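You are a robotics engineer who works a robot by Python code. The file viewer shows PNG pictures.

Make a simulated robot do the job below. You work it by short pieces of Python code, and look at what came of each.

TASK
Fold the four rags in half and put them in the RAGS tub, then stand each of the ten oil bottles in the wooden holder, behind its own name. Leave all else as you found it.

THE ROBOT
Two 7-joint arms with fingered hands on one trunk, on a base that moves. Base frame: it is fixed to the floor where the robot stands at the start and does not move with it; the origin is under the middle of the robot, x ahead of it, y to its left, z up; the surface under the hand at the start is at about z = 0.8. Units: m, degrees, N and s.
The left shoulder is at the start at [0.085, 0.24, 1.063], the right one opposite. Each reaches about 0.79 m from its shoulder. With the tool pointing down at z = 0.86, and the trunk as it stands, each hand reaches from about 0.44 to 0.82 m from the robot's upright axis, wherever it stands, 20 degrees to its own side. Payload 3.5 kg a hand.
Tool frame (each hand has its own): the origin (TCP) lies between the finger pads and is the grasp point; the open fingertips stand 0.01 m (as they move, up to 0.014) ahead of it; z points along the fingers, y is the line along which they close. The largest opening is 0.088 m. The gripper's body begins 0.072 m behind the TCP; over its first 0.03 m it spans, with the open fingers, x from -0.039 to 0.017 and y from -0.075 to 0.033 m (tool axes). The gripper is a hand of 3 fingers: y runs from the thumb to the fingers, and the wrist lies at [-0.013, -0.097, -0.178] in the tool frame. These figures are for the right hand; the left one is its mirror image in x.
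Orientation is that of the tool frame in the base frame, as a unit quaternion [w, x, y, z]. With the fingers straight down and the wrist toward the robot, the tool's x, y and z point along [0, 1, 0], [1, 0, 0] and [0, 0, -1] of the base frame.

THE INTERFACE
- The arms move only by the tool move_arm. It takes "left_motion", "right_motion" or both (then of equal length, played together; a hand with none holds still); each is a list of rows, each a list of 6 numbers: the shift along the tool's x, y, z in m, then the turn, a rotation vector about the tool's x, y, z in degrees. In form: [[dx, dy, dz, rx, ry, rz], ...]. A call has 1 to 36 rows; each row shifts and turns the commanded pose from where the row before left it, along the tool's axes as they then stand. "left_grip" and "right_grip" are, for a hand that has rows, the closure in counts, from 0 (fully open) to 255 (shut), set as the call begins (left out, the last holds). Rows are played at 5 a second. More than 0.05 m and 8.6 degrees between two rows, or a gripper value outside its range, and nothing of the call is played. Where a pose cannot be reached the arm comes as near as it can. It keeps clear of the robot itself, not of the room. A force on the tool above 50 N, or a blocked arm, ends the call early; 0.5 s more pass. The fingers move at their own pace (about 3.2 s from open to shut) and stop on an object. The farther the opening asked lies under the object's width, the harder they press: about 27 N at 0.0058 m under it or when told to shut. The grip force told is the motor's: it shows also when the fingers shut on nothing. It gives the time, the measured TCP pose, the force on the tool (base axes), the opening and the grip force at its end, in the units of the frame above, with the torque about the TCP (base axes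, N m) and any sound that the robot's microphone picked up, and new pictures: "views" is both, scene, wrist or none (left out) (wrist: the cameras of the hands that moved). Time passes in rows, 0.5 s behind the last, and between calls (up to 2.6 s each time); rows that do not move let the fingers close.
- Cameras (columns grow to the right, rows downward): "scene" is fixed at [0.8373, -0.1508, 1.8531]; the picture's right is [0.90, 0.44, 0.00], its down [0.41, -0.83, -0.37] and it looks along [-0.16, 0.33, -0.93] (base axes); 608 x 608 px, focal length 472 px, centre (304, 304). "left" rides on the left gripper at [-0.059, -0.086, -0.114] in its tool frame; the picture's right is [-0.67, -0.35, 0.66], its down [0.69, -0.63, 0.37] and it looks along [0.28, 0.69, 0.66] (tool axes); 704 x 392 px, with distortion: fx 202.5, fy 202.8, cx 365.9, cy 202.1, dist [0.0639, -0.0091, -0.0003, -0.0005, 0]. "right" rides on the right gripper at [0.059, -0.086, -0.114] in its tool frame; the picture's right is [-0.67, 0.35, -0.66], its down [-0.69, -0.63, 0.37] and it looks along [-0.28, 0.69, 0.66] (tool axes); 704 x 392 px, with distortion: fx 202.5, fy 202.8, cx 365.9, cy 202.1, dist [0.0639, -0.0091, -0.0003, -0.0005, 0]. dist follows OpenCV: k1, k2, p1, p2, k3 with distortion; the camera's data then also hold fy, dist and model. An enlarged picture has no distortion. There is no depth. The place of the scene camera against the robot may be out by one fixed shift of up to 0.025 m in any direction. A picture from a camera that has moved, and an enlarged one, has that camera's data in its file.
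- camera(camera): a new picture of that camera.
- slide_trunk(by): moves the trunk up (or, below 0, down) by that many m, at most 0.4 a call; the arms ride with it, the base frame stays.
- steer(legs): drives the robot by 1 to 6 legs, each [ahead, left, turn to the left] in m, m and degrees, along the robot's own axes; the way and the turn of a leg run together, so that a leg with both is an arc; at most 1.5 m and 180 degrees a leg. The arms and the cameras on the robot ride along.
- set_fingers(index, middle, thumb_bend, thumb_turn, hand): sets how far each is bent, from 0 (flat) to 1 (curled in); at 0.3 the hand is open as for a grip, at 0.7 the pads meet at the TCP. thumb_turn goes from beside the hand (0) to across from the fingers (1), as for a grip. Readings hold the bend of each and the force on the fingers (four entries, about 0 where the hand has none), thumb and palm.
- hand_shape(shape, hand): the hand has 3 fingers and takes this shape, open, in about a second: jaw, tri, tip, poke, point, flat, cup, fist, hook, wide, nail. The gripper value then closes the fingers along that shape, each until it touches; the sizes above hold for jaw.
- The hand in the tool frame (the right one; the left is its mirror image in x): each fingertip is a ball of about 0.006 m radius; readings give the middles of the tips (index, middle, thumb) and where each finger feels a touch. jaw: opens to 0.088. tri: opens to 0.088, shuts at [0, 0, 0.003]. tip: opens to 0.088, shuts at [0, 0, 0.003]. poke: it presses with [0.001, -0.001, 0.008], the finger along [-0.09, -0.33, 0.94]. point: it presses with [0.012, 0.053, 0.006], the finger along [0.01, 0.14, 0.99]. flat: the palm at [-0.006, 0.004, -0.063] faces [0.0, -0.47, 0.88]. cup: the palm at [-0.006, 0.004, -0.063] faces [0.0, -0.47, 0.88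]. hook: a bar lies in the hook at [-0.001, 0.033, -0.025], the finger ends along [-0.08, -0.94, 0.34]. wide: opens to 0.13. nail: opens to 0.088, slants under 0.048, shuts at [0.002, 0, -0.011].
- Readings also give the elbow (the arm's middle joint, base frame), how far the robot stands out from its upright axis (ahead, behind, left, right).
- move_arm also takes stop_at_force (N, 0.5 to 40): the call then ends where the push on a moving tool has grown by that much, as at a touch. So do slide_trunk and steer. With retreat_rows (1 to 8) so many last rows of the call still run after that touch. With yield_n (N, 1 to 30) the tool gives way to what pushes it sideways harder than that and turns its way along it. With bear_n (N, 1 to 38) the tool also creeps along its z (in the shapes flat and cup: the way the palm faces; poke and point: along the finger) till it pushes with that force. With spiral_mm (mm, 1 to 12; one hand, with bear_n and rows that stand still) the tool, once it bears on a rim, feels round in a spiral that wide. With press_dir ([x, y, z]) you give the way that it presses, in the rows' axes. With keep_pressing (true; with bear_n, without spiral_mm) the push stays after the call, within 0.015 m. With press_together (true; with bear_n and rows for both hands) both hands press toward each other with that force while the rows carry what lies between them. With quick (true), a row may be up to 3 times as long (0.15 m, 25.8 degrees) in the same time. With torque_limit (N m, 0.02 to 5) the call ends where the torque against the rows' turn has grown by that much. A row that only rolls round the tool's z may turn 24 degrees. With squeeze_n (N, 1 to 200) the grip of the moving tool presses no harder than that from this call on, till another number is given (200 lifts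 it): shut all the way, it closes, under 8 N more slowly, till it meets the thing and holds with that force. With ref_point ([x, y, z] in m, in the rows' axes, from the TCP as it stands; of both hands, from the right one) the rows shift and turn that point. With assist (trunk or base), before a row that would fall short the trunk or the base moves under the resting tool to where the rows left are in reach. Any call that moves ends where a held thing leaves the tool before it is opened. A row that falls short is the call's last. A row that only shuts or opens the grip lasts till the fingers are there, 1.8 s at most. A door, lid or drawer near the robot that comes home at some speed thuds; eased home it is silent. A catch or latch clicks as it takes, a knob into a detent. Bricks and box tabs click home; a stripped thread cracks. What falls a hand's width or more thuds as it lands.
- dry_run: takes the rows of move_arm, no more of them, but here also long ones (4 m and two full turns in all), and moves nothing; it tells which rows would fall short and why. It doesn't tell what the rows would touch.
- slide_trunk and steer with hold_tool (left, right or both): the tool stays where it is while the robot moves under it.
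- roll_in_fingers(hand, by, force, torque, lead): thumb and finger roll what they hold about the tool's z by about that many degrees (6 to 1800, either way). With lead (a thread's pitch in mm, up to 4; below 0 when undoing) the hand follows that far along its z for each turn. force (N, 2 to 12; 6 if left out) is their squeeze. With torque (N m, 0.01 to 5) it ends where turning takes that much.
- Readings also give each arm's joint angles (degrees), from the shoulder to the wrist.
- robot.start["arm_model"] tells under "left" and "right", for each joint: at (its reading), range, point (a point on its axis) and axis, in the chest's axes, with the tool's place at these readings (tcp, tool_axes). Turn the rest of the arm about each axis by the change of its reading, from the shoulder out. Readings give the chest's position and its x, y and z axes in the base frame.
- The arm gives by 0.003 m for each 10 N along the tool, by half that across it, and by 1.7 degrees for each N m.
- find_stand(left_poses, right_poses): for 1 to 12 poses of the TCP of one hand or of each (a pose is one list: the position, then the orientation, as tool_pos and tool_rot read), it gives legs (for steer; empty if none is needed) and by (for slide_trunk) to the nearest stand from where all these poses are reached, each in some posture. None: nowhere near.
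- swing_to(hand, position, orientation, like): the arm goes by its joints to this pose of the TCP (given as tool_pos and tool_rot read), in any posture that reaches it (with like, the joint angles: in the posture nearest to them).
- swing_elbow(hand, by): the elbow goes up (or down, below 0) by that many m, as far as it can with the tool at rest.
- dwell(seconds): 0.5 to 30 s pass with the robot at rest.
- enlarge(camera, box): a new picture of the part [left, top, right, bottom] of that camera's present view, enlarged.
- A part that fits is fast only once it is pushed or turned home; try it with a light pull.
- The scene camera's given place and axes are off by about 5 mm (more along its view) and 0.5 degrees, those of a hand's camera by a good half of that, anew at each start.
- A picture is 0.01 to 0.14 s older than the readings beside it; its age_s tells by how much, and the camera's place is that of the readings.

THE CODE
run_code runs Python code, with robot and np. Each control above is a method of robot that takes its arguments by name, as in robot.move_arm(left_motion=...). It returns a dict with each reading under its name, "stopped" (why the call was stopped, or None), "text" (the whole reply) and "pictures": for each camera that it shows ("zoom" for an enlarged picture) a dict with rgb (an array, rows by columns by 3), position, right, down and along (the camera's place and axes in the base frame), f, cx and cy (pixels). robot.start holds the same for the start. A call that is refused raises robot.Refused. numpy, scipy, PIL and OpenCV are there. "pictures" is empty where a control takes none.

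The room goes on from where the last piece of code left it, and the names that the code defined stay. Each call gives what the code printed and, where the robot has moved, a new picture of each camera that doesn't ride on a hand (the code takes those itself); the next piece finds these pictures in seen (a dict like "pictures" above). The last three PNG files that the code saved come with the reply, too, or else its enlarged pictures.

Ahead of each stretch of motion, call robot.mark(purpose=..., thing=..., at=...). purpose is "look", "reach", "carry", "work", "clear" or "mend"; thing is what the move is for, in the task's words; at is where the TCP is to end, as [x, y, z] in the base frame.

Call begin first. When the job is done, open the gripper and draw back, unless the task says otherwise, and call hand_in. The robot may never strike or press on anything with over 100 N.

Request:
begin()

```text
The code runs in /workdir/runs/start0.
time: 0.0
left_tool_pos: [0.4316, 0.3298, 1.0274]
left_tool_rot: [-0.001, 0.707, 0.707, -0.001]
left_force: [0.0, 0.0, 0.0]
left_moment: [0.0, 0.0, 0.0]
left_grip_width: 0.0876
left_finger_force: 0.0
left_shape: jaw
left_bend: [0.3, 0.3, 0.3, 0.97]
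left_finger forces: [0.1, 0.0, 0.0, 0.0, 0.0, 0.1]
left_fingertips: [[-0.0051, 0.0489, 0.0023], [0.0081, 0.0498, 0.0036], [0.0003, -0.0497, 0.0008]]
left_joint angles: [15.0, 99.9, 25.7, 129.6, 115.3, -94.1, 76.8]
left_elbow: [0.133, 0.532, 1.125]
right_tool_pos: [0.5152, -0.1051, 0.9567]
right_tool_rot: [0.0, 0.707, 0.707, 0.0]
right_force: [0.0, 0.0, 0.0]
right_moment: [0.0, 0.0, 0.0]
right_grip_width: 0.0876
right_finger_force: 0.2
right_shape: jaw
right_bend: [0.3, 0.3, 0.3, 0.97]
right_finger forces: [0.1, 0.1, 0.0, 0.0, 0.0, 0.1]
right_fingertips: [[0.0054, 0.0492, 0.0022], [-0.009, 0.0502, 0.0034], [-0.0002, -0.0509, 0.0018]]
right_joint angles: [124.1, 62.8, -99.0, 121.9, -133.3, 80.4, -110.6]
right_elbow: [0.333, -0.381, 1.216]
trunk travel left (down, up): [-0.154, 0.3]
robot x, y, heading: [0.0018, -0.0002, -0.2]
stands out: [0.58, 0.24, 0.6, 0.45]
chest position: [0.043, 0.0006, 1.0754]
chest axes: [[0.9716, -0.0001, -0.2368], [0.0, 1.0, -0.0006], [0.2368, 0.0006, 0.9716]]
at 0 s; pictures: scene
```

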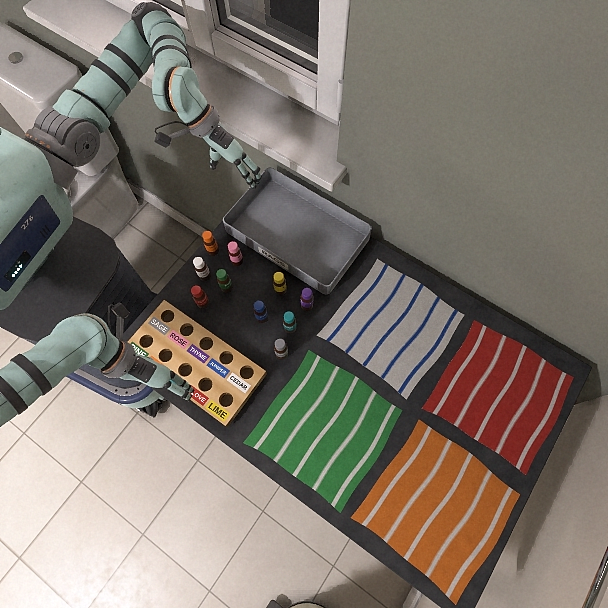

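```python
import json
from PIL import Image
s=robot.start
print(s.keys())
print(json.dumps(s['arm_model'],default=lambda o:o.tolist()))
p=s['pictures']['scene']
print({k:v for k,v in p.items() if k!='rgb'})
def save(p,n): Image.fromarray(np.asarray(p['rgb']).astype(np.uint8)).save(n)
r=robot.enlarge(camera='scene',box=[120,220,340,440]); z=r['pictures']['zoom']; print(z['rgb'].shape,{k:v for k,v in z.items() if k!='rgb'}); save(z,'z1.png')
r=robot.camera(camera='left'); save(r['pictures']['left'],'l.png'); print({k:v for k,v in r['pictures']['left'].items() if k!='rgb'})
r=robot.camera(camera='right'); save(r['pictures']['right'],'r.png')
```

```text
dict_keys(['stopped', 'text', 'time', 'left_tool_pos', 'left_tool_rot', 'left_force', 'left_moment', 'left_grip_width', 'left_finger_force', 'left_shape', 'left_bend', 'left_finger forces', 'left_fingertips', 'left_joint angles', 'left_elbow', 'right_tool_pos', 'right_tool_rot', 'right_force', 'right_moment', 'right_grip_width', 'right_finger_force', 'right_shape', 'right_bend', 'right_finger forces', 'right_fingertips', 'right_joint angles', 'right_elbow', 'trunk travel left (down, up)', 'robot x, y, heading', 'stands out', 'chest position', 'chest axes', 'pictures', 'arm_model'])
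{"left": {"at": [15.0, 99.87, 25.7, 129.62, 115.29, -94.14, 76.79], "range": [[-66.0, 170.0], [-23.0, 147.0], [-147.0, 147.0], [2.0, 144.0], [-164.0, 164.0], [-164.0, 164.0], [-172.0, 172.0]], "point": [[0.0385, 0.1724, -0.0022], [0.0436, 0.2396, -0.0015], [0.0466, 0.3285, 0.0144], [0.0753, 0.5318, 0.0699], [0.1415, 0.484, 0.1202], [0.251, 0.3412, 0.1938], [0.2936, 0.3412, 0.159]], "axis": [[0.0007, -0.9552, -0.296], [0.9655, -0.0765, 0.249], [-0.0325, -0.9838, -0.1762], [0.6515, 0.1128, -0.7502], [-0.5631, 0.7346, -0.3786], [-0.9207, -0.1982, -0.3363], [-0.7743, -0.0006, 0.6328]], "slides": [false, false, false, false, false, false, false], "tcp": [0.3873, 0.3286, 0.0441], "tool_axes": [[-0.0005, 1.0, 0.0003], [0.9714, 0.0004, 0.2376], [0.2376, 0.0004, -0.9714]]}, "right": {"at": [124.07, 62.82, -99.0, 121.85, -133.32, 80.42, -110.56], "range": [[-66.0, 170.0], [-23.0, 147.0], [-147.0, 147.0], [2.0, 144.0], [-164.0, 164.0], [-164.0, 164.0], [-172.0, 172.0]], "point": [[0.0385, -0.1736, -0.0024], [0.055, -0.2318, 0.0273], [0.1072, -0.2831, 0.0802], [0.2485, -0.3814, 0.2053], [0.2973, -0.2993, 0.1962], [0.349, -0.1192, 0.1446], [0.3916, -0.1191, 0.1098]], "axis": [[-0.0004, -0.9555, 0.295], [0.5617, -0.2443, -0.7905], [0.5782, -0.5675, 0.5862], [-0.4621, 0.3643, 0.8085], [0.266, 0.9267, -0.2655], [-0.1253, 0.3052, -0.944], [0.7747, 0.0011, -0.6323]], "slides": [false, false, false, false, false, false, false], "tcp": [0.4854, -0.1062, -0.0051], "tool_axes": [[-0.0004, 1.0, 0.0013], [0.9712, 0.0001, 0.2382], [0.2382, 0.0013, -0.9712]]}}
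{'position': array([ 0.8373, -0.1508,  1.8531]), 'right': array([0.8969, 0.4421, 0.    ]), 'down': array([ 0.4108, -0.8333, -0.37  ]), 'along': array([-0.1636,  0.3319, -0.929 ]), 'f': 471.7, 'cx': 304.0, 'cy': 304.0, 'age_s': 0.079}
(608, 608, 3) {'position': array([ 0.8373, -0.1508,  1.8531]), 'right': array([0.8969, 0.4421, 0.    ]), 'down': array([ 0.4108, -0.8333, -0.37  ]), 'along': array([-0.1636,  0.3319, -0.929 ]), 'f': 1303.7, 'cx': 508.5, 'cy': 232.1, 'age_s': 0.079}
{'position': array([0.3448, 0.2712, 1.1423]), 'right': array([-0.349 , -0.6702, -0.655 ]), 'down': array([-0.6293,  0.6855, -0.3661]), 'along': array([ 0.6944,  0.2845, -0.6611]), 'f': 202.5, 'cx': 365.9, 'cy': 202.1, 'fy': 202.8, 'dist': array([ 0.0639, -0.0091, -0.0003, -0.0005,  0.    ]), 'model': 'radial', 'age_s': 0.105}
at 0 s; pictures: z1.png, l.png, r.png
```

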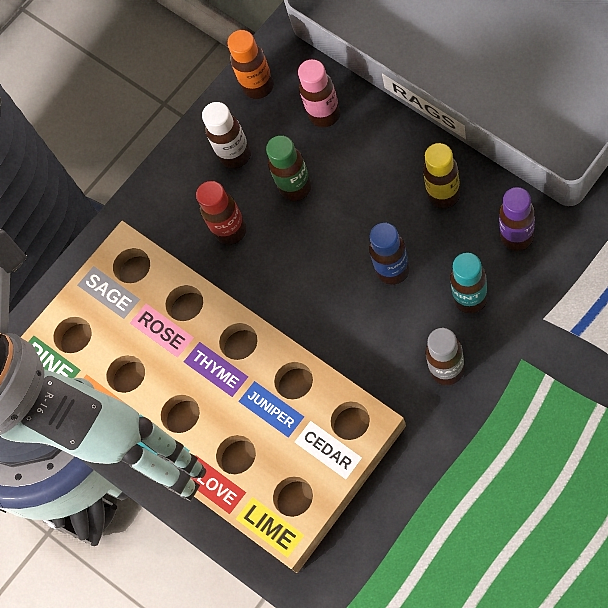

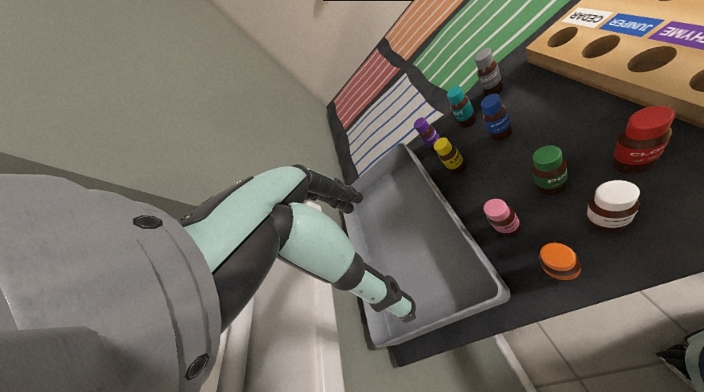

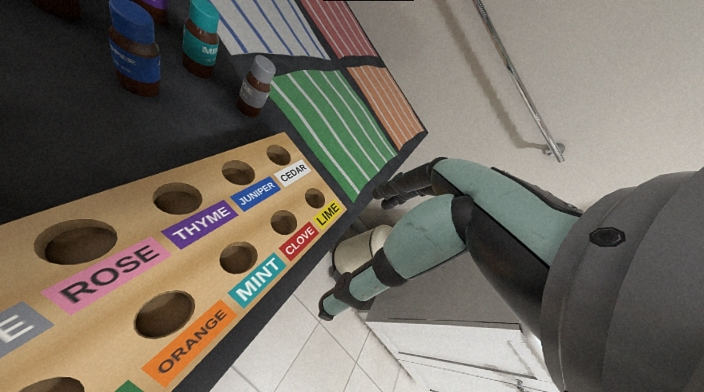

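```python
P0={}
P0['scene']=robot.start['pictures']['scene']
P0['left']=robot.camera(camera='left')['pictures']['left']
P0['right']=robot.camera(camera='right')['pictures']['right']
def zoom(cam,box,n=None):
    z=robot.enlarge(camera=cam,box=box)['pictures']['zoom']
    if n: save(z,n)
    return z
Z={}
Z['b1']=zoom('scene',[175,215,275,315],'b1.png')
Z['b2']=zoom('scene',[235,262,335,362],'b2.png')
Z['rags']=zoom('scene',[235,240,605,608],'rags.png')
```

```text
at 0 s; pictures: b1.png, b2.png, rags.png
```

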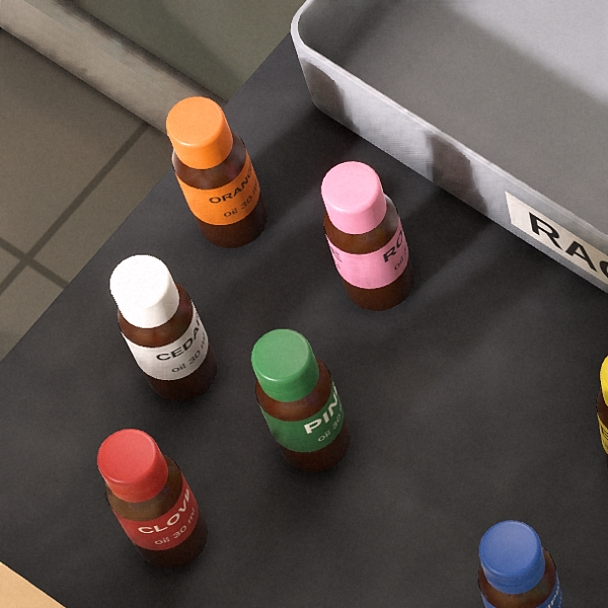

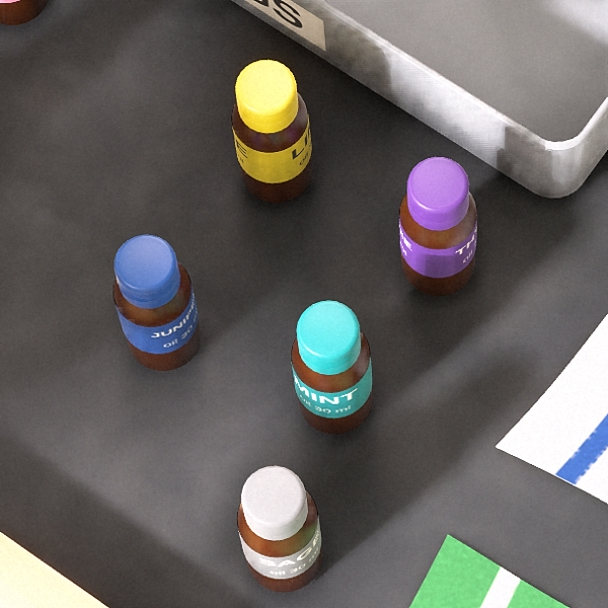

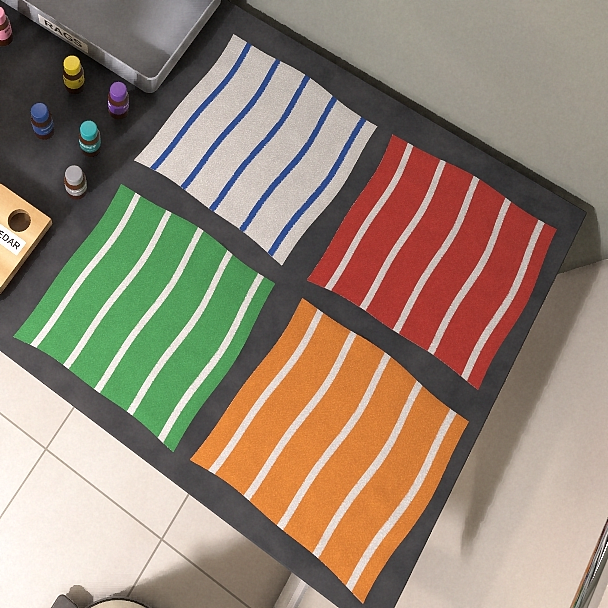

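```python
import cv2
from scipy.spatial.transform import Rotation as Rot
def ray(p,u,v):
    f=p['f']; fy=p.get('fy',f)
    x=(u-p['cx'])/f; y=(v-p['cy'])/fy
    if p.get('dist') is not None:
        K=np.array([[f,0,p['cx']],[0,fy,p['cy']],[0,0,1]])
        q=cv2.undistortPointsIter(np.array([[[u,v]]],float),K,np.array(p['dist'],float),None,None,(3,100,1e-9))[0,0]; x,y=q
    d=np.array(p['along'])+x*np.array(p['right'])+y*np.array(p['down'])
    return np.array(p['position'],float),d/np.linalg.norm(d)
def onz(p,u,v,z):
    o,d=ray(p,u,v); return o+d*(z-o[2])/d[2]
def proj(p,X):
    X=np.asarray(X,float); D=X-np.array(p['position'])
    zc=D@np.array(p['along']); x=D@np.array(p['right'])/zc; y=D@np.array(p['down'])/zc
    if p.get('dist') is not None:
        k1,k2,p1,p2,k3=p['dist']; r2=x*x+y*y; rad=1+k1*r2+k2*r2**2+k3*r2**3
        x,y=x*rad+2*p1*x*y+p2*(r2+2*x*x), y*rad+p1*(r2+2*y*y)+2*p2*x*y
    return np.stack([p['cx']+p['f']*x,p['cy']+p.get('fy',p['f'])*y],-1)
def tri(rays):
    A=np.zeros((3,3));b=np.zeros(3)
    for o,d in rays:
        M=np.eye(3)-np.outer(d,d);A+=M;b+=M@o
    X=np.linalg.solve(A,b)
    return X,[float(np.linalg.norm(np.cross(X-o,d))) for o,d in rays]
def ortho(p,x0,x1,y0,y1,z,res=0.001,name=None,grid=0.05):
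    # picture: right = +x, up = +y
    xs=np.arange(x0,x1,res); ys=np.arange(y1,y0,-res)
    X,Y=np.meshgrid(xs,ys); W=np.stack([X,Y,np.full_like(X,z)],-1)
    uv=proj(p,W).astype(np.float32)
    D=(W-np.array(p['position'])); zc=D@np.array(p['along'])
    bad=(zc<0.02)|(np.linalg.norm(D,axis=-1)>zc*2.45)
    uv[bad]=-10
    im=cv2.remap(np.ascontiguousarray(p['rgb']).astype(np.uint8),uv[...,0],uv[...,1],cv2.INTER_CUBIC)
    raw=im.copy()
    if grid:
        ov=im.copy()
        for gx in np.arange(np.ceil(x0/grid)*grid,x1,grid):
            c=int(round((gx-x0)/res)); cv2.line(ov,(c,0),(c,im.shape[0]),(0,255,255),1)
        for gy in np.arange(np.ceil(y0/grid)*grid,y1,grid):
            r=int(round((y1-gy)/res)); cv2.line(ov,(0,r),(im.shape[1],r),(0,255,255),1)
        im=cv2.addWeighted(im,0.7,ov,0.3,0)
        for gx in np.arange(np.ceil(x0/grid)*grid,x1,grid):
            c=int(round((gx-x0)/res)); cv2.putText(im,'%.2f'%gx,(c+2,12),0,0.38,(255,255,0),1,cv2.LINE_AA)
        for gy in np.arange(np.ceil(y0/grid)*grid,y1,grid):
            r=int(round((y1-gy)/res)); cv2.putText(im,'%.2f'%gy,(2,r-2),0,0.38,(255,255,0),1,cv2.LINE_AA)
    if name: Image.fromarray(im).save(name)
    return raw
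np.set_printoptions(precision=4,suppress=True,linewidth=160)
ortho(P0['scene'],0.2,1.45,-0.4,0.65,0.8,0.001,'o.png')
ortho(P0['scene'],-0.5,1.8,-1.0,1.3,0.0,0.0025,'floor.png',grid=0.2)
```

```text
at 0 s; pictures: o.png, floor.png
```

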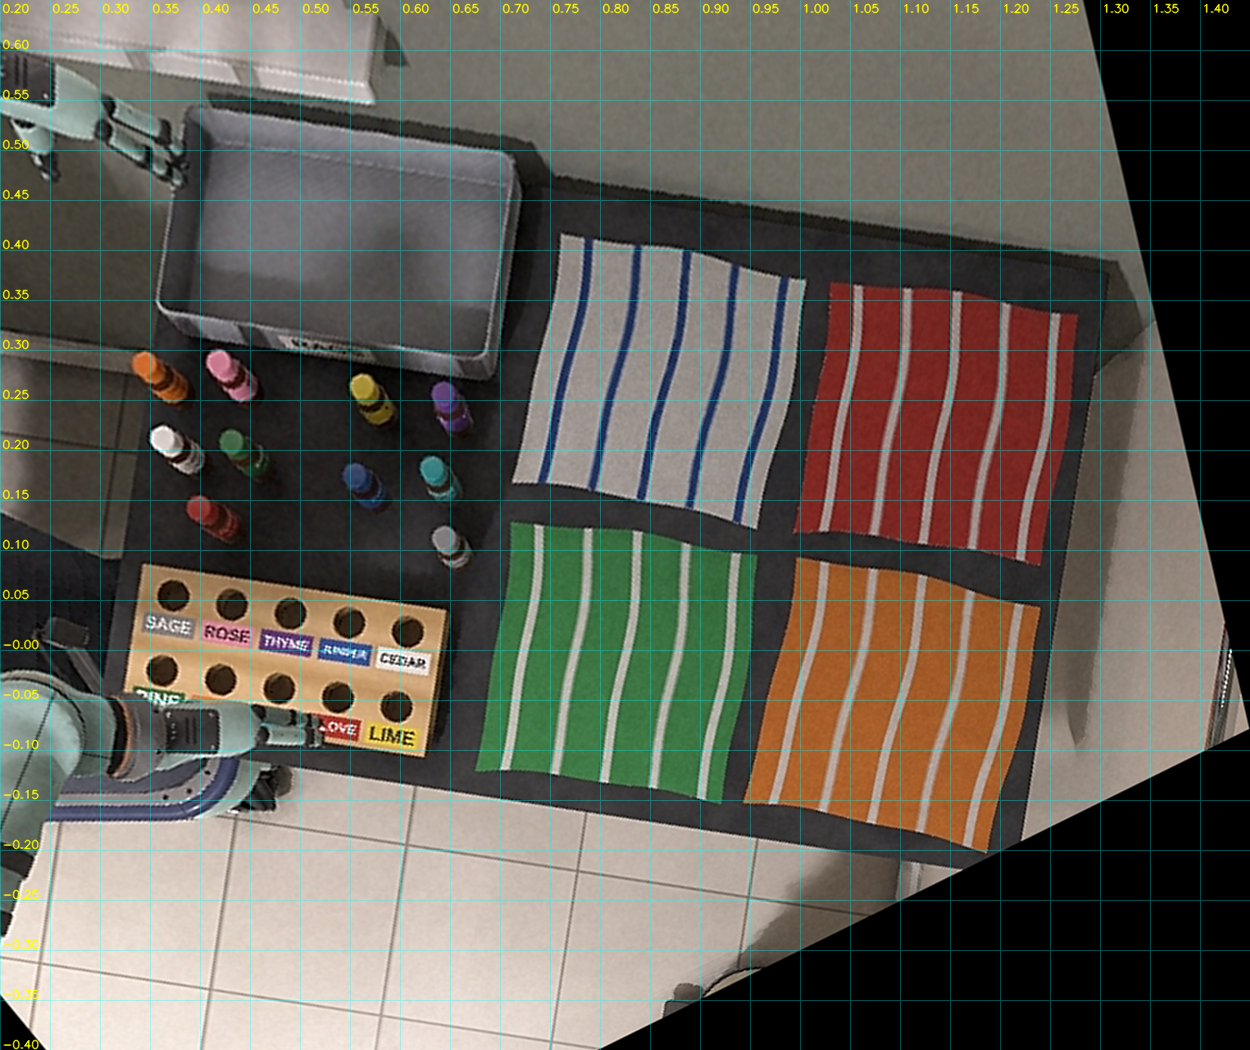

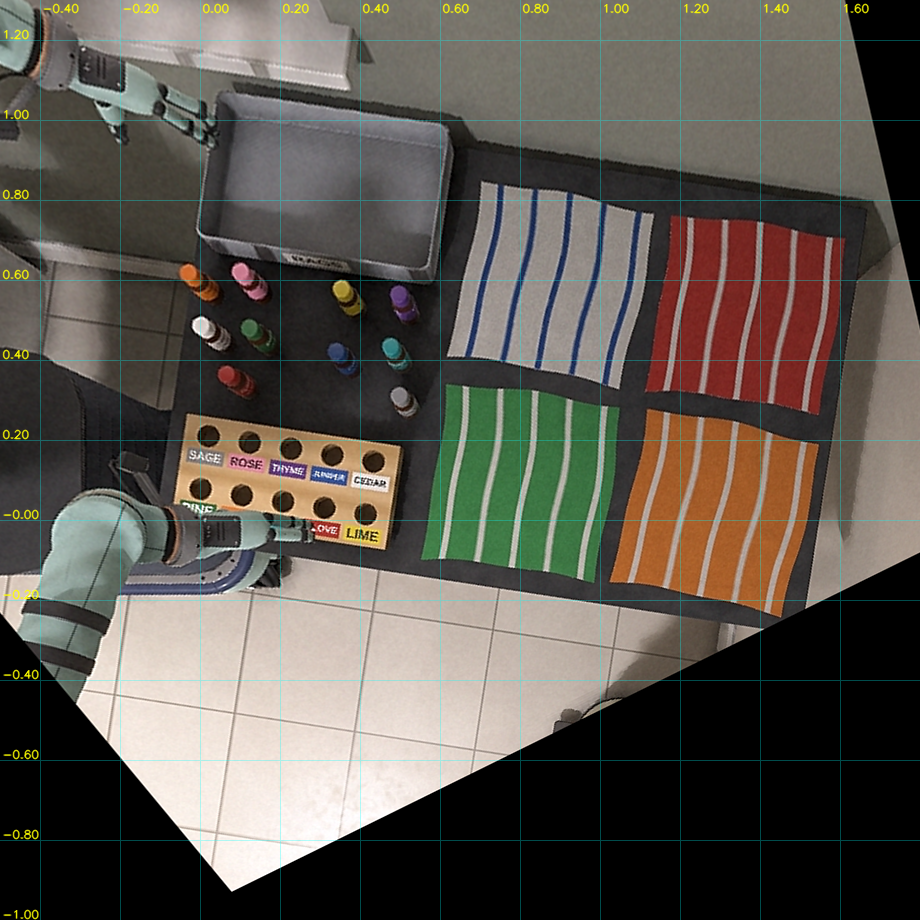

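```python
print({k:v for k,v in P0['right'].items() if k!='rgb'})
Z['r1']=zoom('right',[200,0,600,392],'r1.png')
print(Z['r1']['rgb'].shape)
ortho(P0['right'],-0.2,2.0,-1.8,0.6,0.0,0.0025,'floor.png',grid=0.2)
Z['s3']=zoom('scene',[0,0,304,304],'s3.png')
```

```text
{'position': array([ 0.4302, -0.0464,  1.0714]), 'right': array([ 0.3477, -0.6703,  0.6556]), 'down': array([-0.6298, -0.685 , -0.3664]), 'along': array([ 0.6946, -0.2855, -0.6603]), 'f': 202.5, 'cx': 365.9, 'cy': 202.1, 'fy': 202.8, 'dist': array([ 0.0639, -0.0091, -0.0003, -0.0005,  0.    ]), 'model': 'radial', 'age_s': 0.088}
(390, 704, 3)
at 0 s; pictures: r1.png, floor.png, s3.png
```

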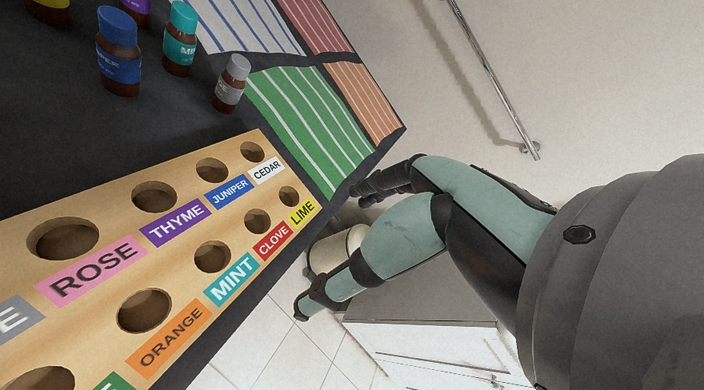

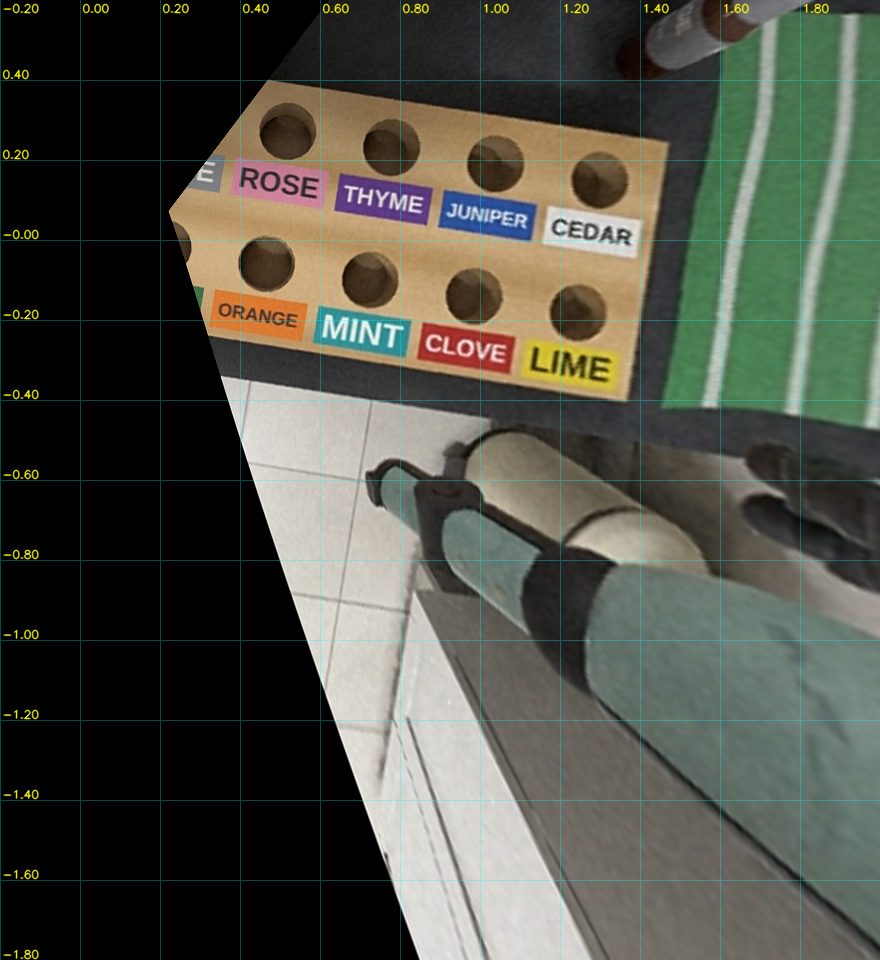

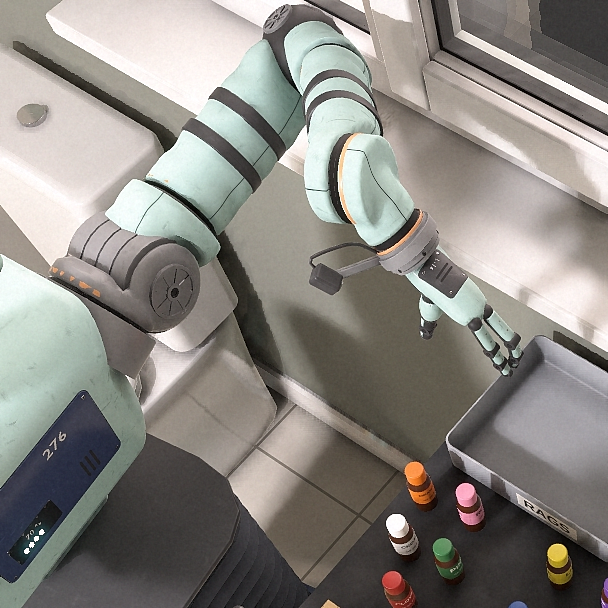

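```python
Z['l1']=zoom('left',[320,130,560,390],'l1.png')
Z['l2']=zoom('left',[400,20,704,300],'l2.png')
Z['tub']=zoom('scene',[210,140,390,320],'tub.png')
for k in ['l1','l2','tub']: print(k,Z[k]['rgb'].shape,{a:v for a,v in Z[k].items() if a!='rgb'})
```

```text
l1 (390, 704, 3) {'position': array([0.3448, 0.2712, 1.1423]), 'right': array([-0.349 , -0.6702, -0.655 ]), 'down': array([-0.6293,  0.6855, -0.3661]), 'along': array([ 0.6944,  0.2845, -0.6611]), 'f': 315.6, 'cx': 243.1, 'cy': 110.8, 'age_s': 0.105}
l2 (390, 704, 3) {'position': array([0.3448, 0.2712, 1.1423]), 'right': array([-0.349 , -0.6702, -0.655 ]), 'down': array([-0.6293,  0.6855, -0.3661]), 'along': array([ 0.6944,  0.2845, -0.6611]), 'f': 292.3, 'cx': 205.0, 'cy': 251.3, 'age_s': 0.105}
tub (608, 608, 3) {'position': array([ 0.8373, -0.1508,  1.8531]), 'right': array([0.8969, 0.4421, 0.    ]), 'down': array([ 0.4108, -0.8333, -0.37  ]), 'along': array([-0.1636,  0.3319, -0.929 ]), 'f': 1593.4, 'cx': 317.5, 'cy': 554.0, 'age_s': 0.079}
at 0 s; pictures: l1.png, l2.png, tub.png
```

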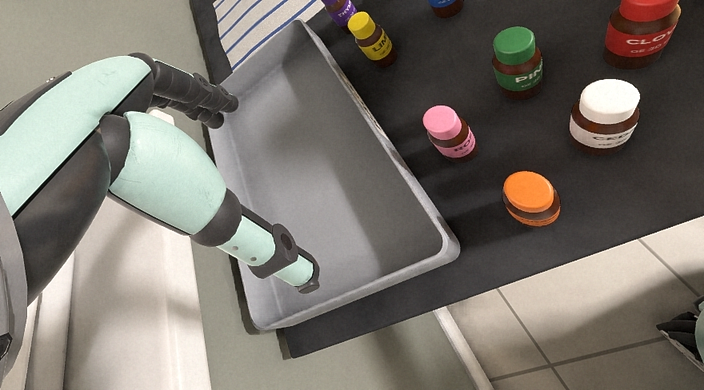

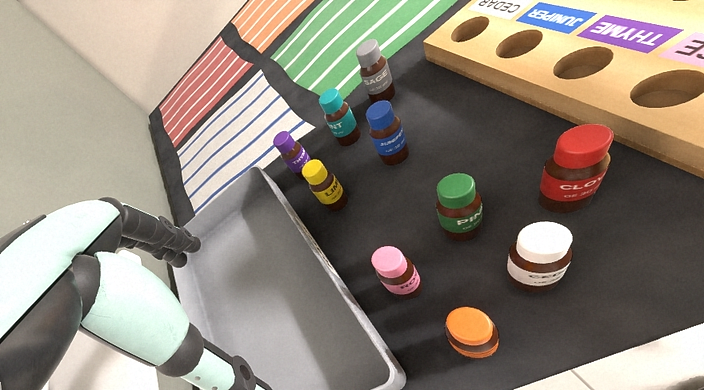

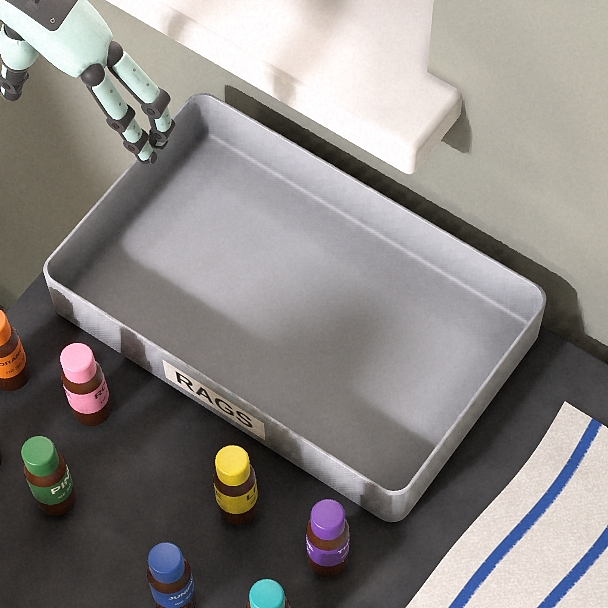

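```python
Z['z1']=z if False else zoom('scene',[120,220,340,440])
obs={
'orange':[('b1',196,122),('l2',470,325)],'rose':[('b1',351,186),('l2',388,259)],'cedar':[('b1',140,280),('l2',545,238)],
'pine':[('b1',281,354),('l2',456,186)],'clove':[('b1',127,455),('l2',586,139)],
'lime':[('b2',265,85),('l2',314,167)],'thyme':[('b2',438,181),('l2',283,138)],'juniper':[('b2',145,260),('l2',379,109)],
'mint':[('b2',328,326),('l2',330,96)],'sage':[('b2',273,492),('l2',367,47),('r1',240,60)],
'hCEDAR':[('z1',350,420),('l2',471,28),('r1',252,151)],'hJUN':[('z1',293,380),('l2',520,44),('r1',212,169)],
'hTHY':[('z1',238,341),('l2',584,63),('r1',154,196)],'hROSE':[('z1',184,303),('l2',667,89),('r1',63,239)],
'hLIME':[('z1',293,496),('r1',290,196)],'hCLOVE':[('z1',235,455),('r1',258,221)],'hMINT':[('z1',180,413),('r1',213,256)],'hORANGE':[('z1',125,373),('r1',144,311)],
'holdC':[('z1',405,418),('l2',424,40),('r1',259,128)],
'green_bl':[('rags',121,184),('l2',271,59),('r1',244,75)][::2],
'green_fl':[('rags',13,338),('r1',330,201)],
}
for k,o in obs.items():
    X,e=tri([ray(Z[c],u,v) for c,u,v in o]); s=''
    if len(o)==3:
        X2,e2=tri([ray(Z[c],u,v) for c,u,v in o[1:]]); s=f' hands only {X2} {np.round(e2,4)}'
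    print(k,X,np.round(e,4),s)
from scipy.optimize import least_squares
def res(sh):
    out=[]
    for k,o in obs.items():
        rs=[]
        for c,u,v in o:
            oo,d=ray(Z[c],u,v)
            if c[0] not in 'lr' or c=='rags': oo=oo+sh
            rs.append((oo,d))
        X,e=tri(rs); out+=e
    return np.array(out)
r=least_squares(res,np.zeros(3)); print(r.x,np.abs(r.fun).max(),np.sqrt((r.fun**2).mean()))
```

```text
orange [0.3876 0.2456 0.8918] [0.0031 0.0031] 
rose [0.4541 0.2471 0.8906] [0.0039 0.0039] 
cedar [0.4031 0.179  0.8913] [0.0024 0.0024] 
pine [0.4651 0.1754 0.89  ] [0.0031 0.0031] 
clove [0.435  0.1161 0.8895] [0.0023 0.0023] 
lime [0.5842 0.224  0.8893] [0.0054 0.0054] 
thyme [0.6585 0.2174 0.8882] [0.0059 0.0059] 
juniper [0.5772 0.1445 0.8895] [0.0041 0.0041] 
mint [0.6476 0.1504 0.8882] [0.0051 0.0051] 
sage [0.6622 0.083  0.8879] [0.008  0.0039 0.0076]  hands only [0.6673 0.0783 0.8831] [0.0032 0.0032]
hCEDAR [0.6169 0.0047 0.8373] [0.0078 0.0034 0.008 ]  hands only [ 0.6227 -0.0017  0.8299] [0.0029 0.0029]
hJUN [0.5606 0.0139 0.8357] [0.0074 0.0034 0.008 ]  hands only [0.5654 0.008  0.828 ] [0.003 0.003]
hTHY [0.504  0.0229 0.8342] [0.0074 0.0024 0.0075]  hands only [0.5071 0.0173 0.8272] [0.002 0.002]
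hROSE [0.4472 0.0318 0.8325] [0.0072 0.0004 0.007 ]  hands only [0.449  0.0266 0.8262] [0. 0.]
hLIME [ 0.6058 -0.0681  0.8443] [0.0081 0.0081] 
hCLOVE [ 0.5496 -0.0596  0.8445] [0.0073 0.0073] 
hMINT [ 0.4939 -0.0502  0.8462] [0.0074 0.0074] 
hORANGE [ 0.4385 -0.0419  0.8494] [0.0072 0.0072] 
holdC [0.6554 0.0244 0.837 ] [0.0089 0.0036 0.0088]  hands only [0.6625 0.0178 0.8291] [0.003 0.003]
green_bl [0.7195 0.105  0.8342] [0.0134 0.0134] 
green_fl [ 0.6772 -0.1298  0.8172] [0.0073 0.0073] 
[ 0.0095 -0.0173  0.0032] 0.004666412064218723 0.0017458175585545101
at 0 s; pictures: 015_zoom.png
```

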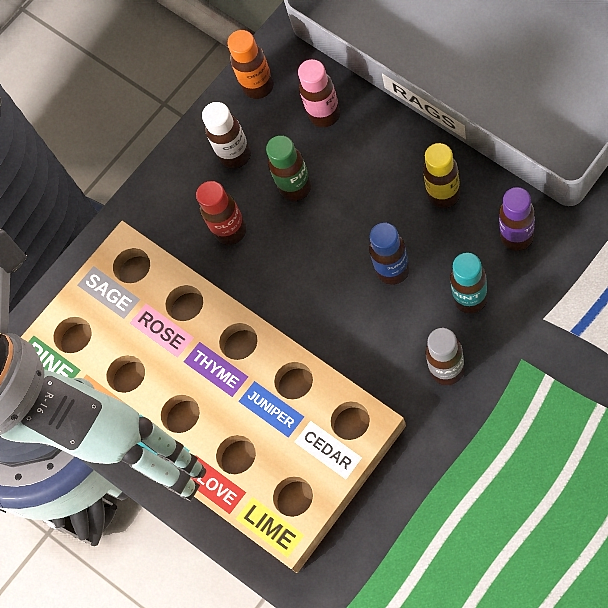

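```python
def Rq(q): return Rot.from_quat([q[1],q[2],q[3],q[0]]).as_matrix()
def tips(r,h): return np.array(r[h+'_tool_pos'])+np.array(r[h+'_fingertips'])@Rq(r[h+'_tool_rot']).T
def mark_pts(p,pts,name,cols=None,scale=1):
    im=np.ascontiguousarray(p['rgb']).astype(np.uint8).copy()
    if scale!=1: im=cv2.resize(im,None,fx=scale,fy=scale,interpolation=cv2.INTER_CUBIC)
    for X in pts:
        u,v=(proj(p,X)+0.5)*scale-0.5
        cv2.drawMarker(im,(int(round(u)),int(round(v))),(255,0,255),cv2.MARKER_CROSS,9,1)
    Image.fromarray(im).save(name)
Z['lf']=zoom('scene',[185,115,285,215]); Z['rf']=zoom('scene',[110,335,210,435])
mark_pts(Z['lf'],tips(robot.start,'left'),'a.png'); mark_pts(Z['rf'],tips(robot.start,'right'),'b.png')
print(proj(Z['lf'],tips(robot.start,'left')),proj(Z['rf'],tips(robot.start,'right')))
Z['l3']=zoom('left',[240,100,420,300],'c.png')
```

```text
[[403.9445 461.1064]
 [424.9174 435.5107]
 [162.7902 341.5506]] [[468.6215 380.3785]
 [447.9975 424.1242]
 [189.0648 256.2439]]
at 0 s; pictures: a.png, b.png, c.png
```

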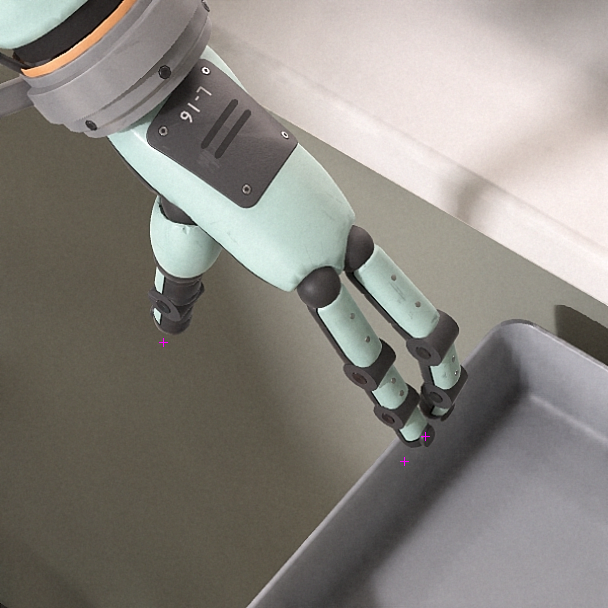

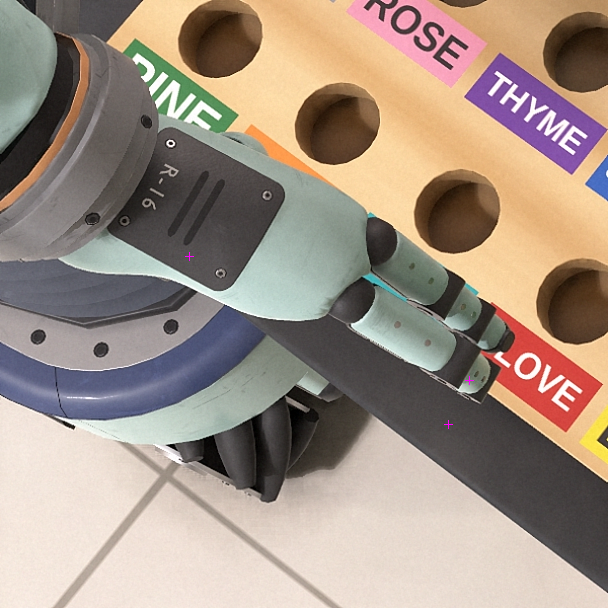

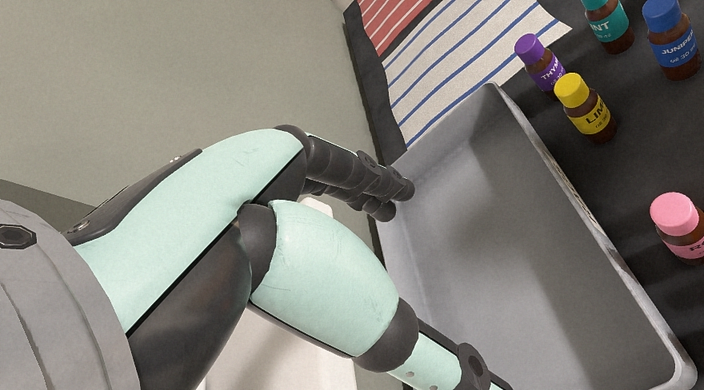

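```python
def corr(p,par):
    q=dict(p); R=Rot.from_rotvec(np.radians(par[3:6])).as_matrix()
    q['position']=np.array(p['position'])+par[:3]
    for k in ['right','down','along']: q[k]=R@np.array(p[k])
    return q
camof={'b1':0,'b2':0,'z1':0,'rags':0,'tub':0,'lf':0,'rf':0,'l1':1,'l2':1,'l3':1,'r1':2}
obs.pop('green_bl')
obs['green_br']=[('rags',274,284),('r1',325,62)]
obs['white_fl']=[('rags',134,160),('l3',571,28)]
obs['white_bl']=[('rags',234,35),('l2',181,182)]
obs['or_fr']=[('rags',364,601),('r1',403,127)]
obs['or_fl']=[('rags',190,459),('r1',378,144)]
for k in ['green_br','white_bl','or_fr']: obs.pop(k)
keys=list(obs)
X0=np.array([tri([ray(Z[c],u,v) for c,u,v in obs[k]])[0] for k in keys])
tl=tips(robot.start,'left'); tr=tips(robot.start,'right')
anch=[('lf',418,436,tl[0]),('lf',440,410,tl[1]),('lf',172,320,tl[2]),('rf',490,343,tr[0]),('rf',470,385,tr[1])]
caps=[i for i,k in enumerate(keys[:10])]; holes=[i for i,k in enumerate(keys) if k[0]=='h']; flat=[i for i,k in enumerate(keys) if '_f' in k]
def resb(x):
    cp=x[:18].reshape(3,6); X=x[18:].reshape(-1,3); out=[]
    C={c:corr(Z[c],cp[i]) for c,i in camof.items()}
    for i,k in enumerate(keys):
        for c,u,v in obs[k]: out+=list((proj(C[c],X[i])-[u,v])/(1.5 if camof[c] else 2.0))
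    for c,u,v,P in anch: out+=list((proj(C[c],P)-[u,v])/6)
    out+=list(cp[0,:3]/0.015)+list(cp[0,3:]/0.4)
    for j in (1,2): out+=list(cp[j,:3]/0.002)+list(cp[j,3:]/0.25)
    for g in (caps,holes,flat): out+=list((X[g,2]-X[g,2].mean())/0.0003)
    return np.array(out)
r=least_squares(resb,np.r_[np.zeros(18),X0.ravel()],loss='soft_l1')
CP=r.x[:18].reshape(3,6); print(CP); XB=dict(zip(keys,r.x[18:].reshape(-1,3)))
for k in keys: print(k,XB[k])
print(np.sqrt((r.fun**2).mean()),np.abs(r.fun).max())
SC=lambda p: corr(p,CP[0])
LC=lambda p: corr(p,CP[1])
print('sill',tri([ray(SC(Z['tub']),410,158),ray(LC(Z['l3']),322,200)]))
print('tub FL rim',tri([ray(SC(Z['tub']),47,268),ray(LC(Z['l1']),448,254)]))
print('tub FR rim',tri([ray(SC(Z['tub']),398,492),ray(LC(Z['l1']),300,20)]))
print('tub BL rim',tri([ray(SC(Z['tub']),200,95),ray(LC(Z['l1']),260,328)]))
```

```text
[[ 0.0035 -0.0156  0.0021  0.0657  0.1651 -0.2257]
 [-0.0001 -0.0014  0.004  -0.2581  0.1562  0.1592]
 [-0.001   0.0026 -0.0022  0.0912  0.2815 -0.0067]]
orange [0.3869 0.2394 0.8861]
rose [0.4549 0.2409 0.8861]
cedar [0.403  0.171  0.8861]
pine [0.4663 0.1674 0.8861]
clove [0.4358 0.1068 0.8861]
lime [0.5867 0.2178 0.8861]
thyme [0.6617 0.2111 0.8861]
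juniper [0.5797 0.1364 0.8861]
mint [0.6509 0.1426 0.8861]
sage [0.6617 0.0785 0.8862]
hCEDAR [ 0.6169 -0.0004  0.8355]
hJUN [0.56   0.0089 0.8355]
hTHY [0.5032 0.0177 0.8355]
hROSE [0.4469 0.0272 0.8354]
hLIME [ 0.6058 -0.0731  0.8355]
hCLOVE [ 0.5488 -0.0645  0.8355]
hMINT [ 0.4921 -0.0548  0.8355]
hORANGE [ 0.4347 -0.0459  0.8355]
holdC [0.6555 0.0196 0.8355]
green_fl [ 0.678  -0.136   0.8097]
white_fl [0.7163 0.1535 0.8097]
or_fl [ 0.944  -0.1663  0.8097]
0.4093743493102042 1.9915520833630367
sill (array([0.6154, 0.4293, 0.9713]), [0.002811548302016874, 0.00281154830201672])
tub FL rim (array([0.3868, 0.3071, 0.8555]), [0.001447853126758786, 0.0014478531267588539])
tub FR rim (array([0.6926, 0.2563, 0.8571]), [0.001357911329216523, 0.0013579113292165304])
tub BL rim (array([0.4174, 0.4909, 0.8558]), [0.0019063249618206043, 0.0019063249618205722])
at 0 s; pictures: none, as the robot has not moved
```

```python
TH=np.radians(-9.2)
RC=Rot.from_rotvec([0,0,TH]).as_matrix()   # counter frame -> base frame (same origin)
def toC(X): return np.asarray(X,float)@RC
def frC(X): return np.asarray(X,float)@RC.T
def camC(p):
    q=dict(p)
    for k in ['position','right','down','along']: q[k]=toC(p[k])
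    return q
Z['all']=zoom('scene',[100,130,608,608])
ortho(camC(SC(Z['all'])),0.2,1.35,-0.15,0.7,0.807,0.001,'o.png')
ortho(camC(SC(P0['scene'])),-0.5,1.6,-0.9,1.0,0.0,0.0025,'floor.png',grid=0.1)
ortho(camC(corr(P0['right'],CP[2])),0.2,1.8,-1.5,0.1,0.0,0.002,'floor2.png',grid=0.1)
for k in keys: print(k,toC(XB[k]))
print('sill',toC([0.6154,0.4293,0.9713]),'tub',toC([[0.3868,0.3071,0.8555],[0.6926,0.2563,0.8571],[0.4174,0.4909,0.8558]]))
```

```text
orange [0.3436 0.2982 0.8861]
rose [0.4105 0.3105 0.8861]
cedar [0.3705 0.2333 0.8861]
pine [0.4336 0.2398 0.8861]
clove [0.4131 0.1751 0.8861]
lime [0.5443 0.3088 0.8861]
thyme [0.6194 0.3142 0.8861]
juniper [0.5504 0.2273 0.8861]
mint [0.6197 0.2449 0.8861]
sage [0.6407 0.1832 0.8862]
hCEDAR [0.6091 0.0982 0.8355]
hJUN [0.5514 0.0983 0.8355]
hTHY [0.4939 0.0979 0.8355]
hROSE [0.4368 0.0983 0.8354]
hLIME [0.6097 0.0247 0.8355]
hCLOVE [0.552  0.0241 0.8355]
hMINT [0.4946 0.0246 0.8355]
hORANGE [0.4364 0.0242 0.8355]
holdC [0.644  0.1241 0.8355]
green_fl [ 0.691  -0.0259  0.8097]
white_fl [0.6826 0.2661 0.8097]
or_fl [ 0.9584 -0.0133  0.8097]
sill [0.5388 0.5222 0.9713] tub [[0.3327 0.365  0.8555]
 [0.6427 0.3637 0.8571]
 [0.3335 0.5513 0.8558]]
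at 0 s; pictures: o.png, floor.png, floor2.png
```

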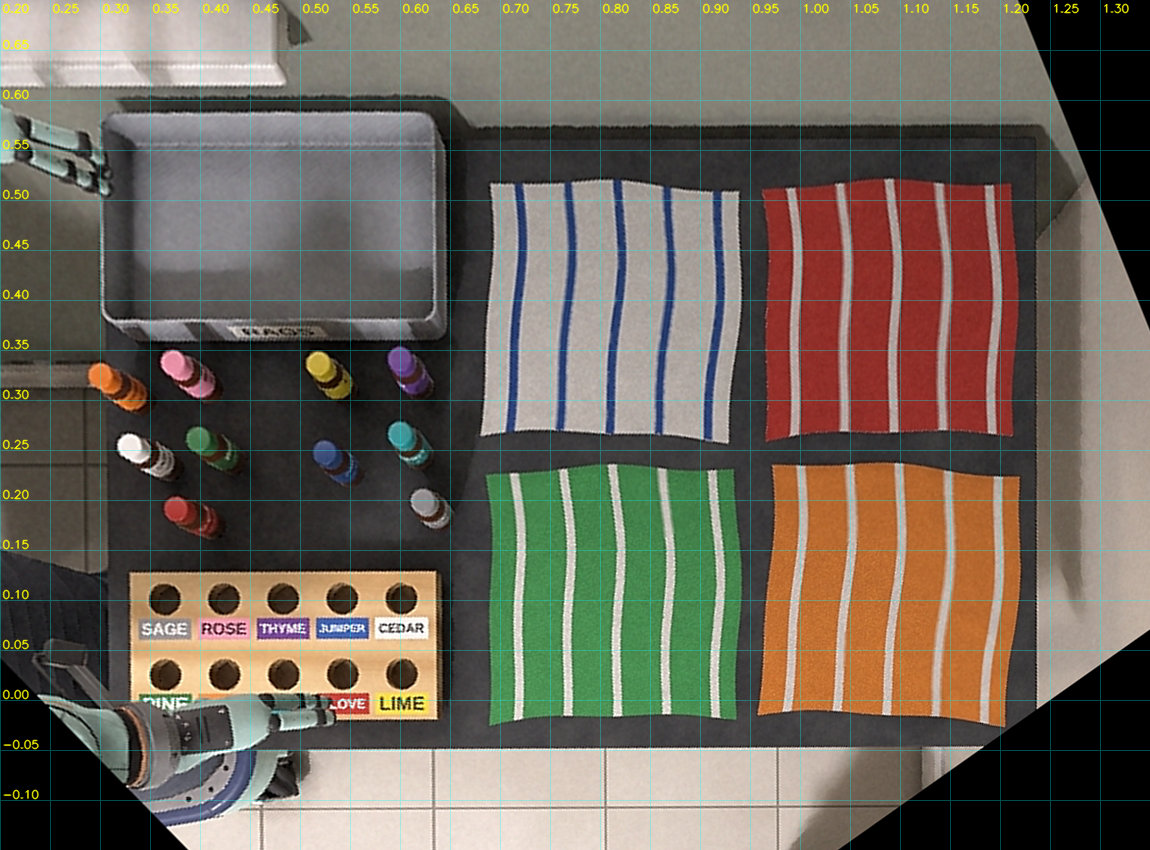

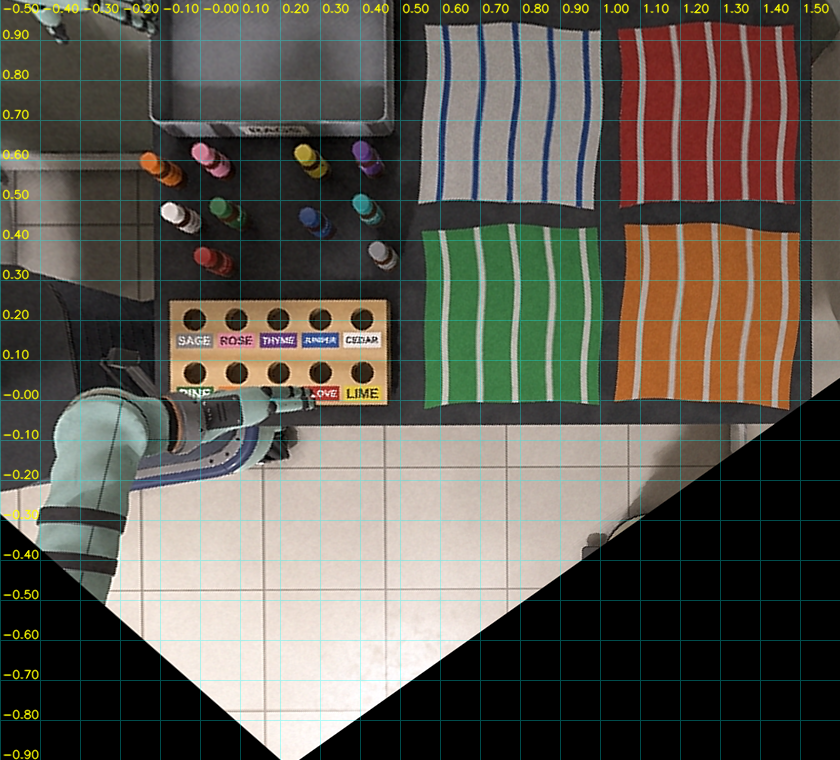

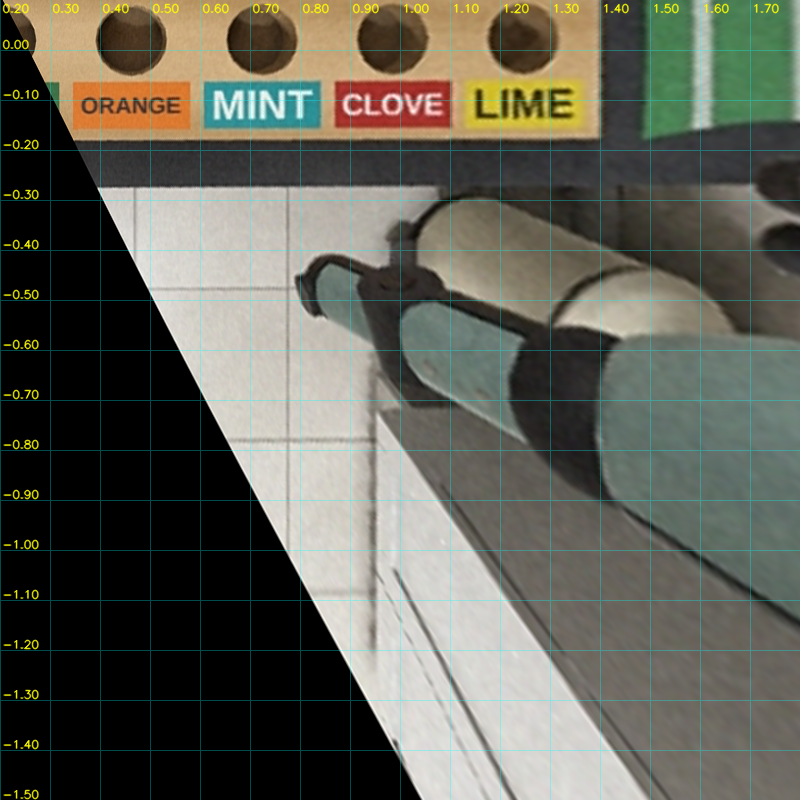

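```python
def quat(R):
    q=Rot.from_matrix(R).as_quat(); return [q[3],q[0],q[1],q[2]]
def Rdown(yaw_deg,pitch=0,roll=0):
    # tool y along heading yaw (counter frame), z down; pitch>0: fingers point forward; roll about tool y
    a=np.radians(yaw_deg); y=np.array([np.cos(a),np.sin(a),0]); z=np.array([0,0,-1.]); x=np.cross(y,z)
    R=np.stack([x,y,z],1)
    return R@Rot.from_rotvec([-np.radians(pitch),0,0]).as_matrix()@Rot.from_rotvec([0,np.radians(roll),0]).as_matrix()
def poseB(pC,RCt): return [float(v) for v in list(frC(pC))+quat(RC@RCt)]
RAG={'green':(0.811,0.107),'white':(0.809,0.390),'orange':(1.089,0.110),'red':(1.088,0.392)}
for k,(u,v) in list(RAG.items())+[('tub',(0.488,0.45))]:
    L=[poseB([u-0.09,v,z],Rdown(90)) for z in (0.815,0.98)]; Rr=[poseB([u+0.09,v,z],Rdown(90)) for z in (0.815,0.98)]
    try:
        r=robot.find_stand(left_poses=L,right_poses=Rr); print(k,r['text'])
    except robot.Refused as e: print(k,'refused',e)
print(Rdown(0,20))
```

```text
green legs: [[0.45, -0.375, 0.0], [0.0, 0.0, 30.0]]
by: 0.0
white legs: [[0.675, -0.3, 0.0], [0.0, 0.0, 60.0]]
by: 0.0
orange legs: [[0.675, -0.3, 0.0], [0.0, 0.0, 30.0]]
by: 0.0
red legs: [[0.75, -0.3, 0.0], [0.0, 0.0, 60.0]]
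by: 0.0
tub legs: [[0.075, 0.225, 0.0]]
by: -0.1
[[ 0.      0.9397  0.342 ]
 [ 1.      0.      0.    ]
 [ 0.      0.342  -0.9397]]
at 0 s; pictures: scene
```

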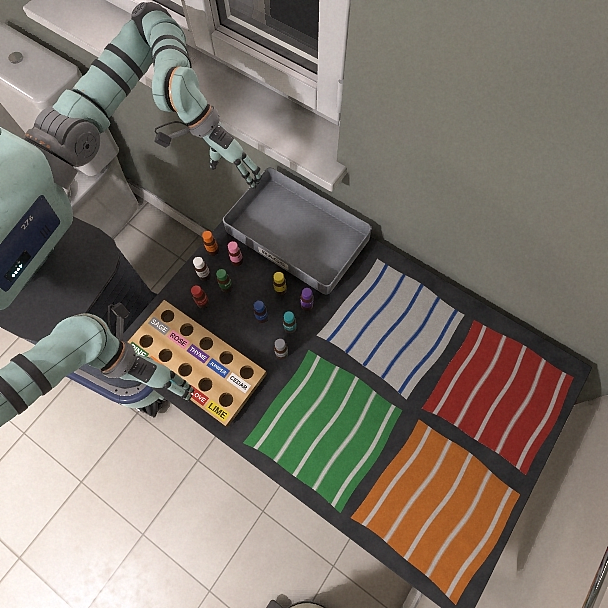

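```python
Z['tr']=zoom('scene',[0,150,280,430],'a.png')
def draw_lines(p,polys,name,scale=1):
    im=np.ascontiguousarray(p['rgb']).astype(np.uint8).copy()
    if scale!=1: im=cv2.resize(im,None,fx=scale,fy=scale,interpolation=cv2.INTER_CUBIC)
    for P,col in polys:
        uv=(proj(p,np.array(P))+0.5)*scale-0.5
        cv2.polylines(im,[np.round(uv*16).astype(np.int32)],False,col,1,cv2.LINE_AA,4)
    Image.fromarray(im).save(name)
def circ(c,r,n=48):
    a=np.linspace(0,2*np.pi,n+1); return np.array(c)+r*np.stack([np.cos(a),np.sin(a),0*a],1)
draw_lines(SC(Z['tr']),[(circ([0,0,0.8],0.15),(255,0,0)),(circ([0,0,0.3],0.2),(0,255,0)),(np.array([[0,0,0],[0,0,1.3]]),(255,255,0)),(np.array([[.24,.24,.05],[.24,-.24,.05],[-.24,-.24,.05],[-.24,.24,.05],[.24,.24,.05]]),(0,255,255))],'b.png',1.5)
Z['rail']=zoom('scene',[508,480,608,608],'c.png')
```

```text
at 0 s; pictures: a.png, b.png, c.png
```

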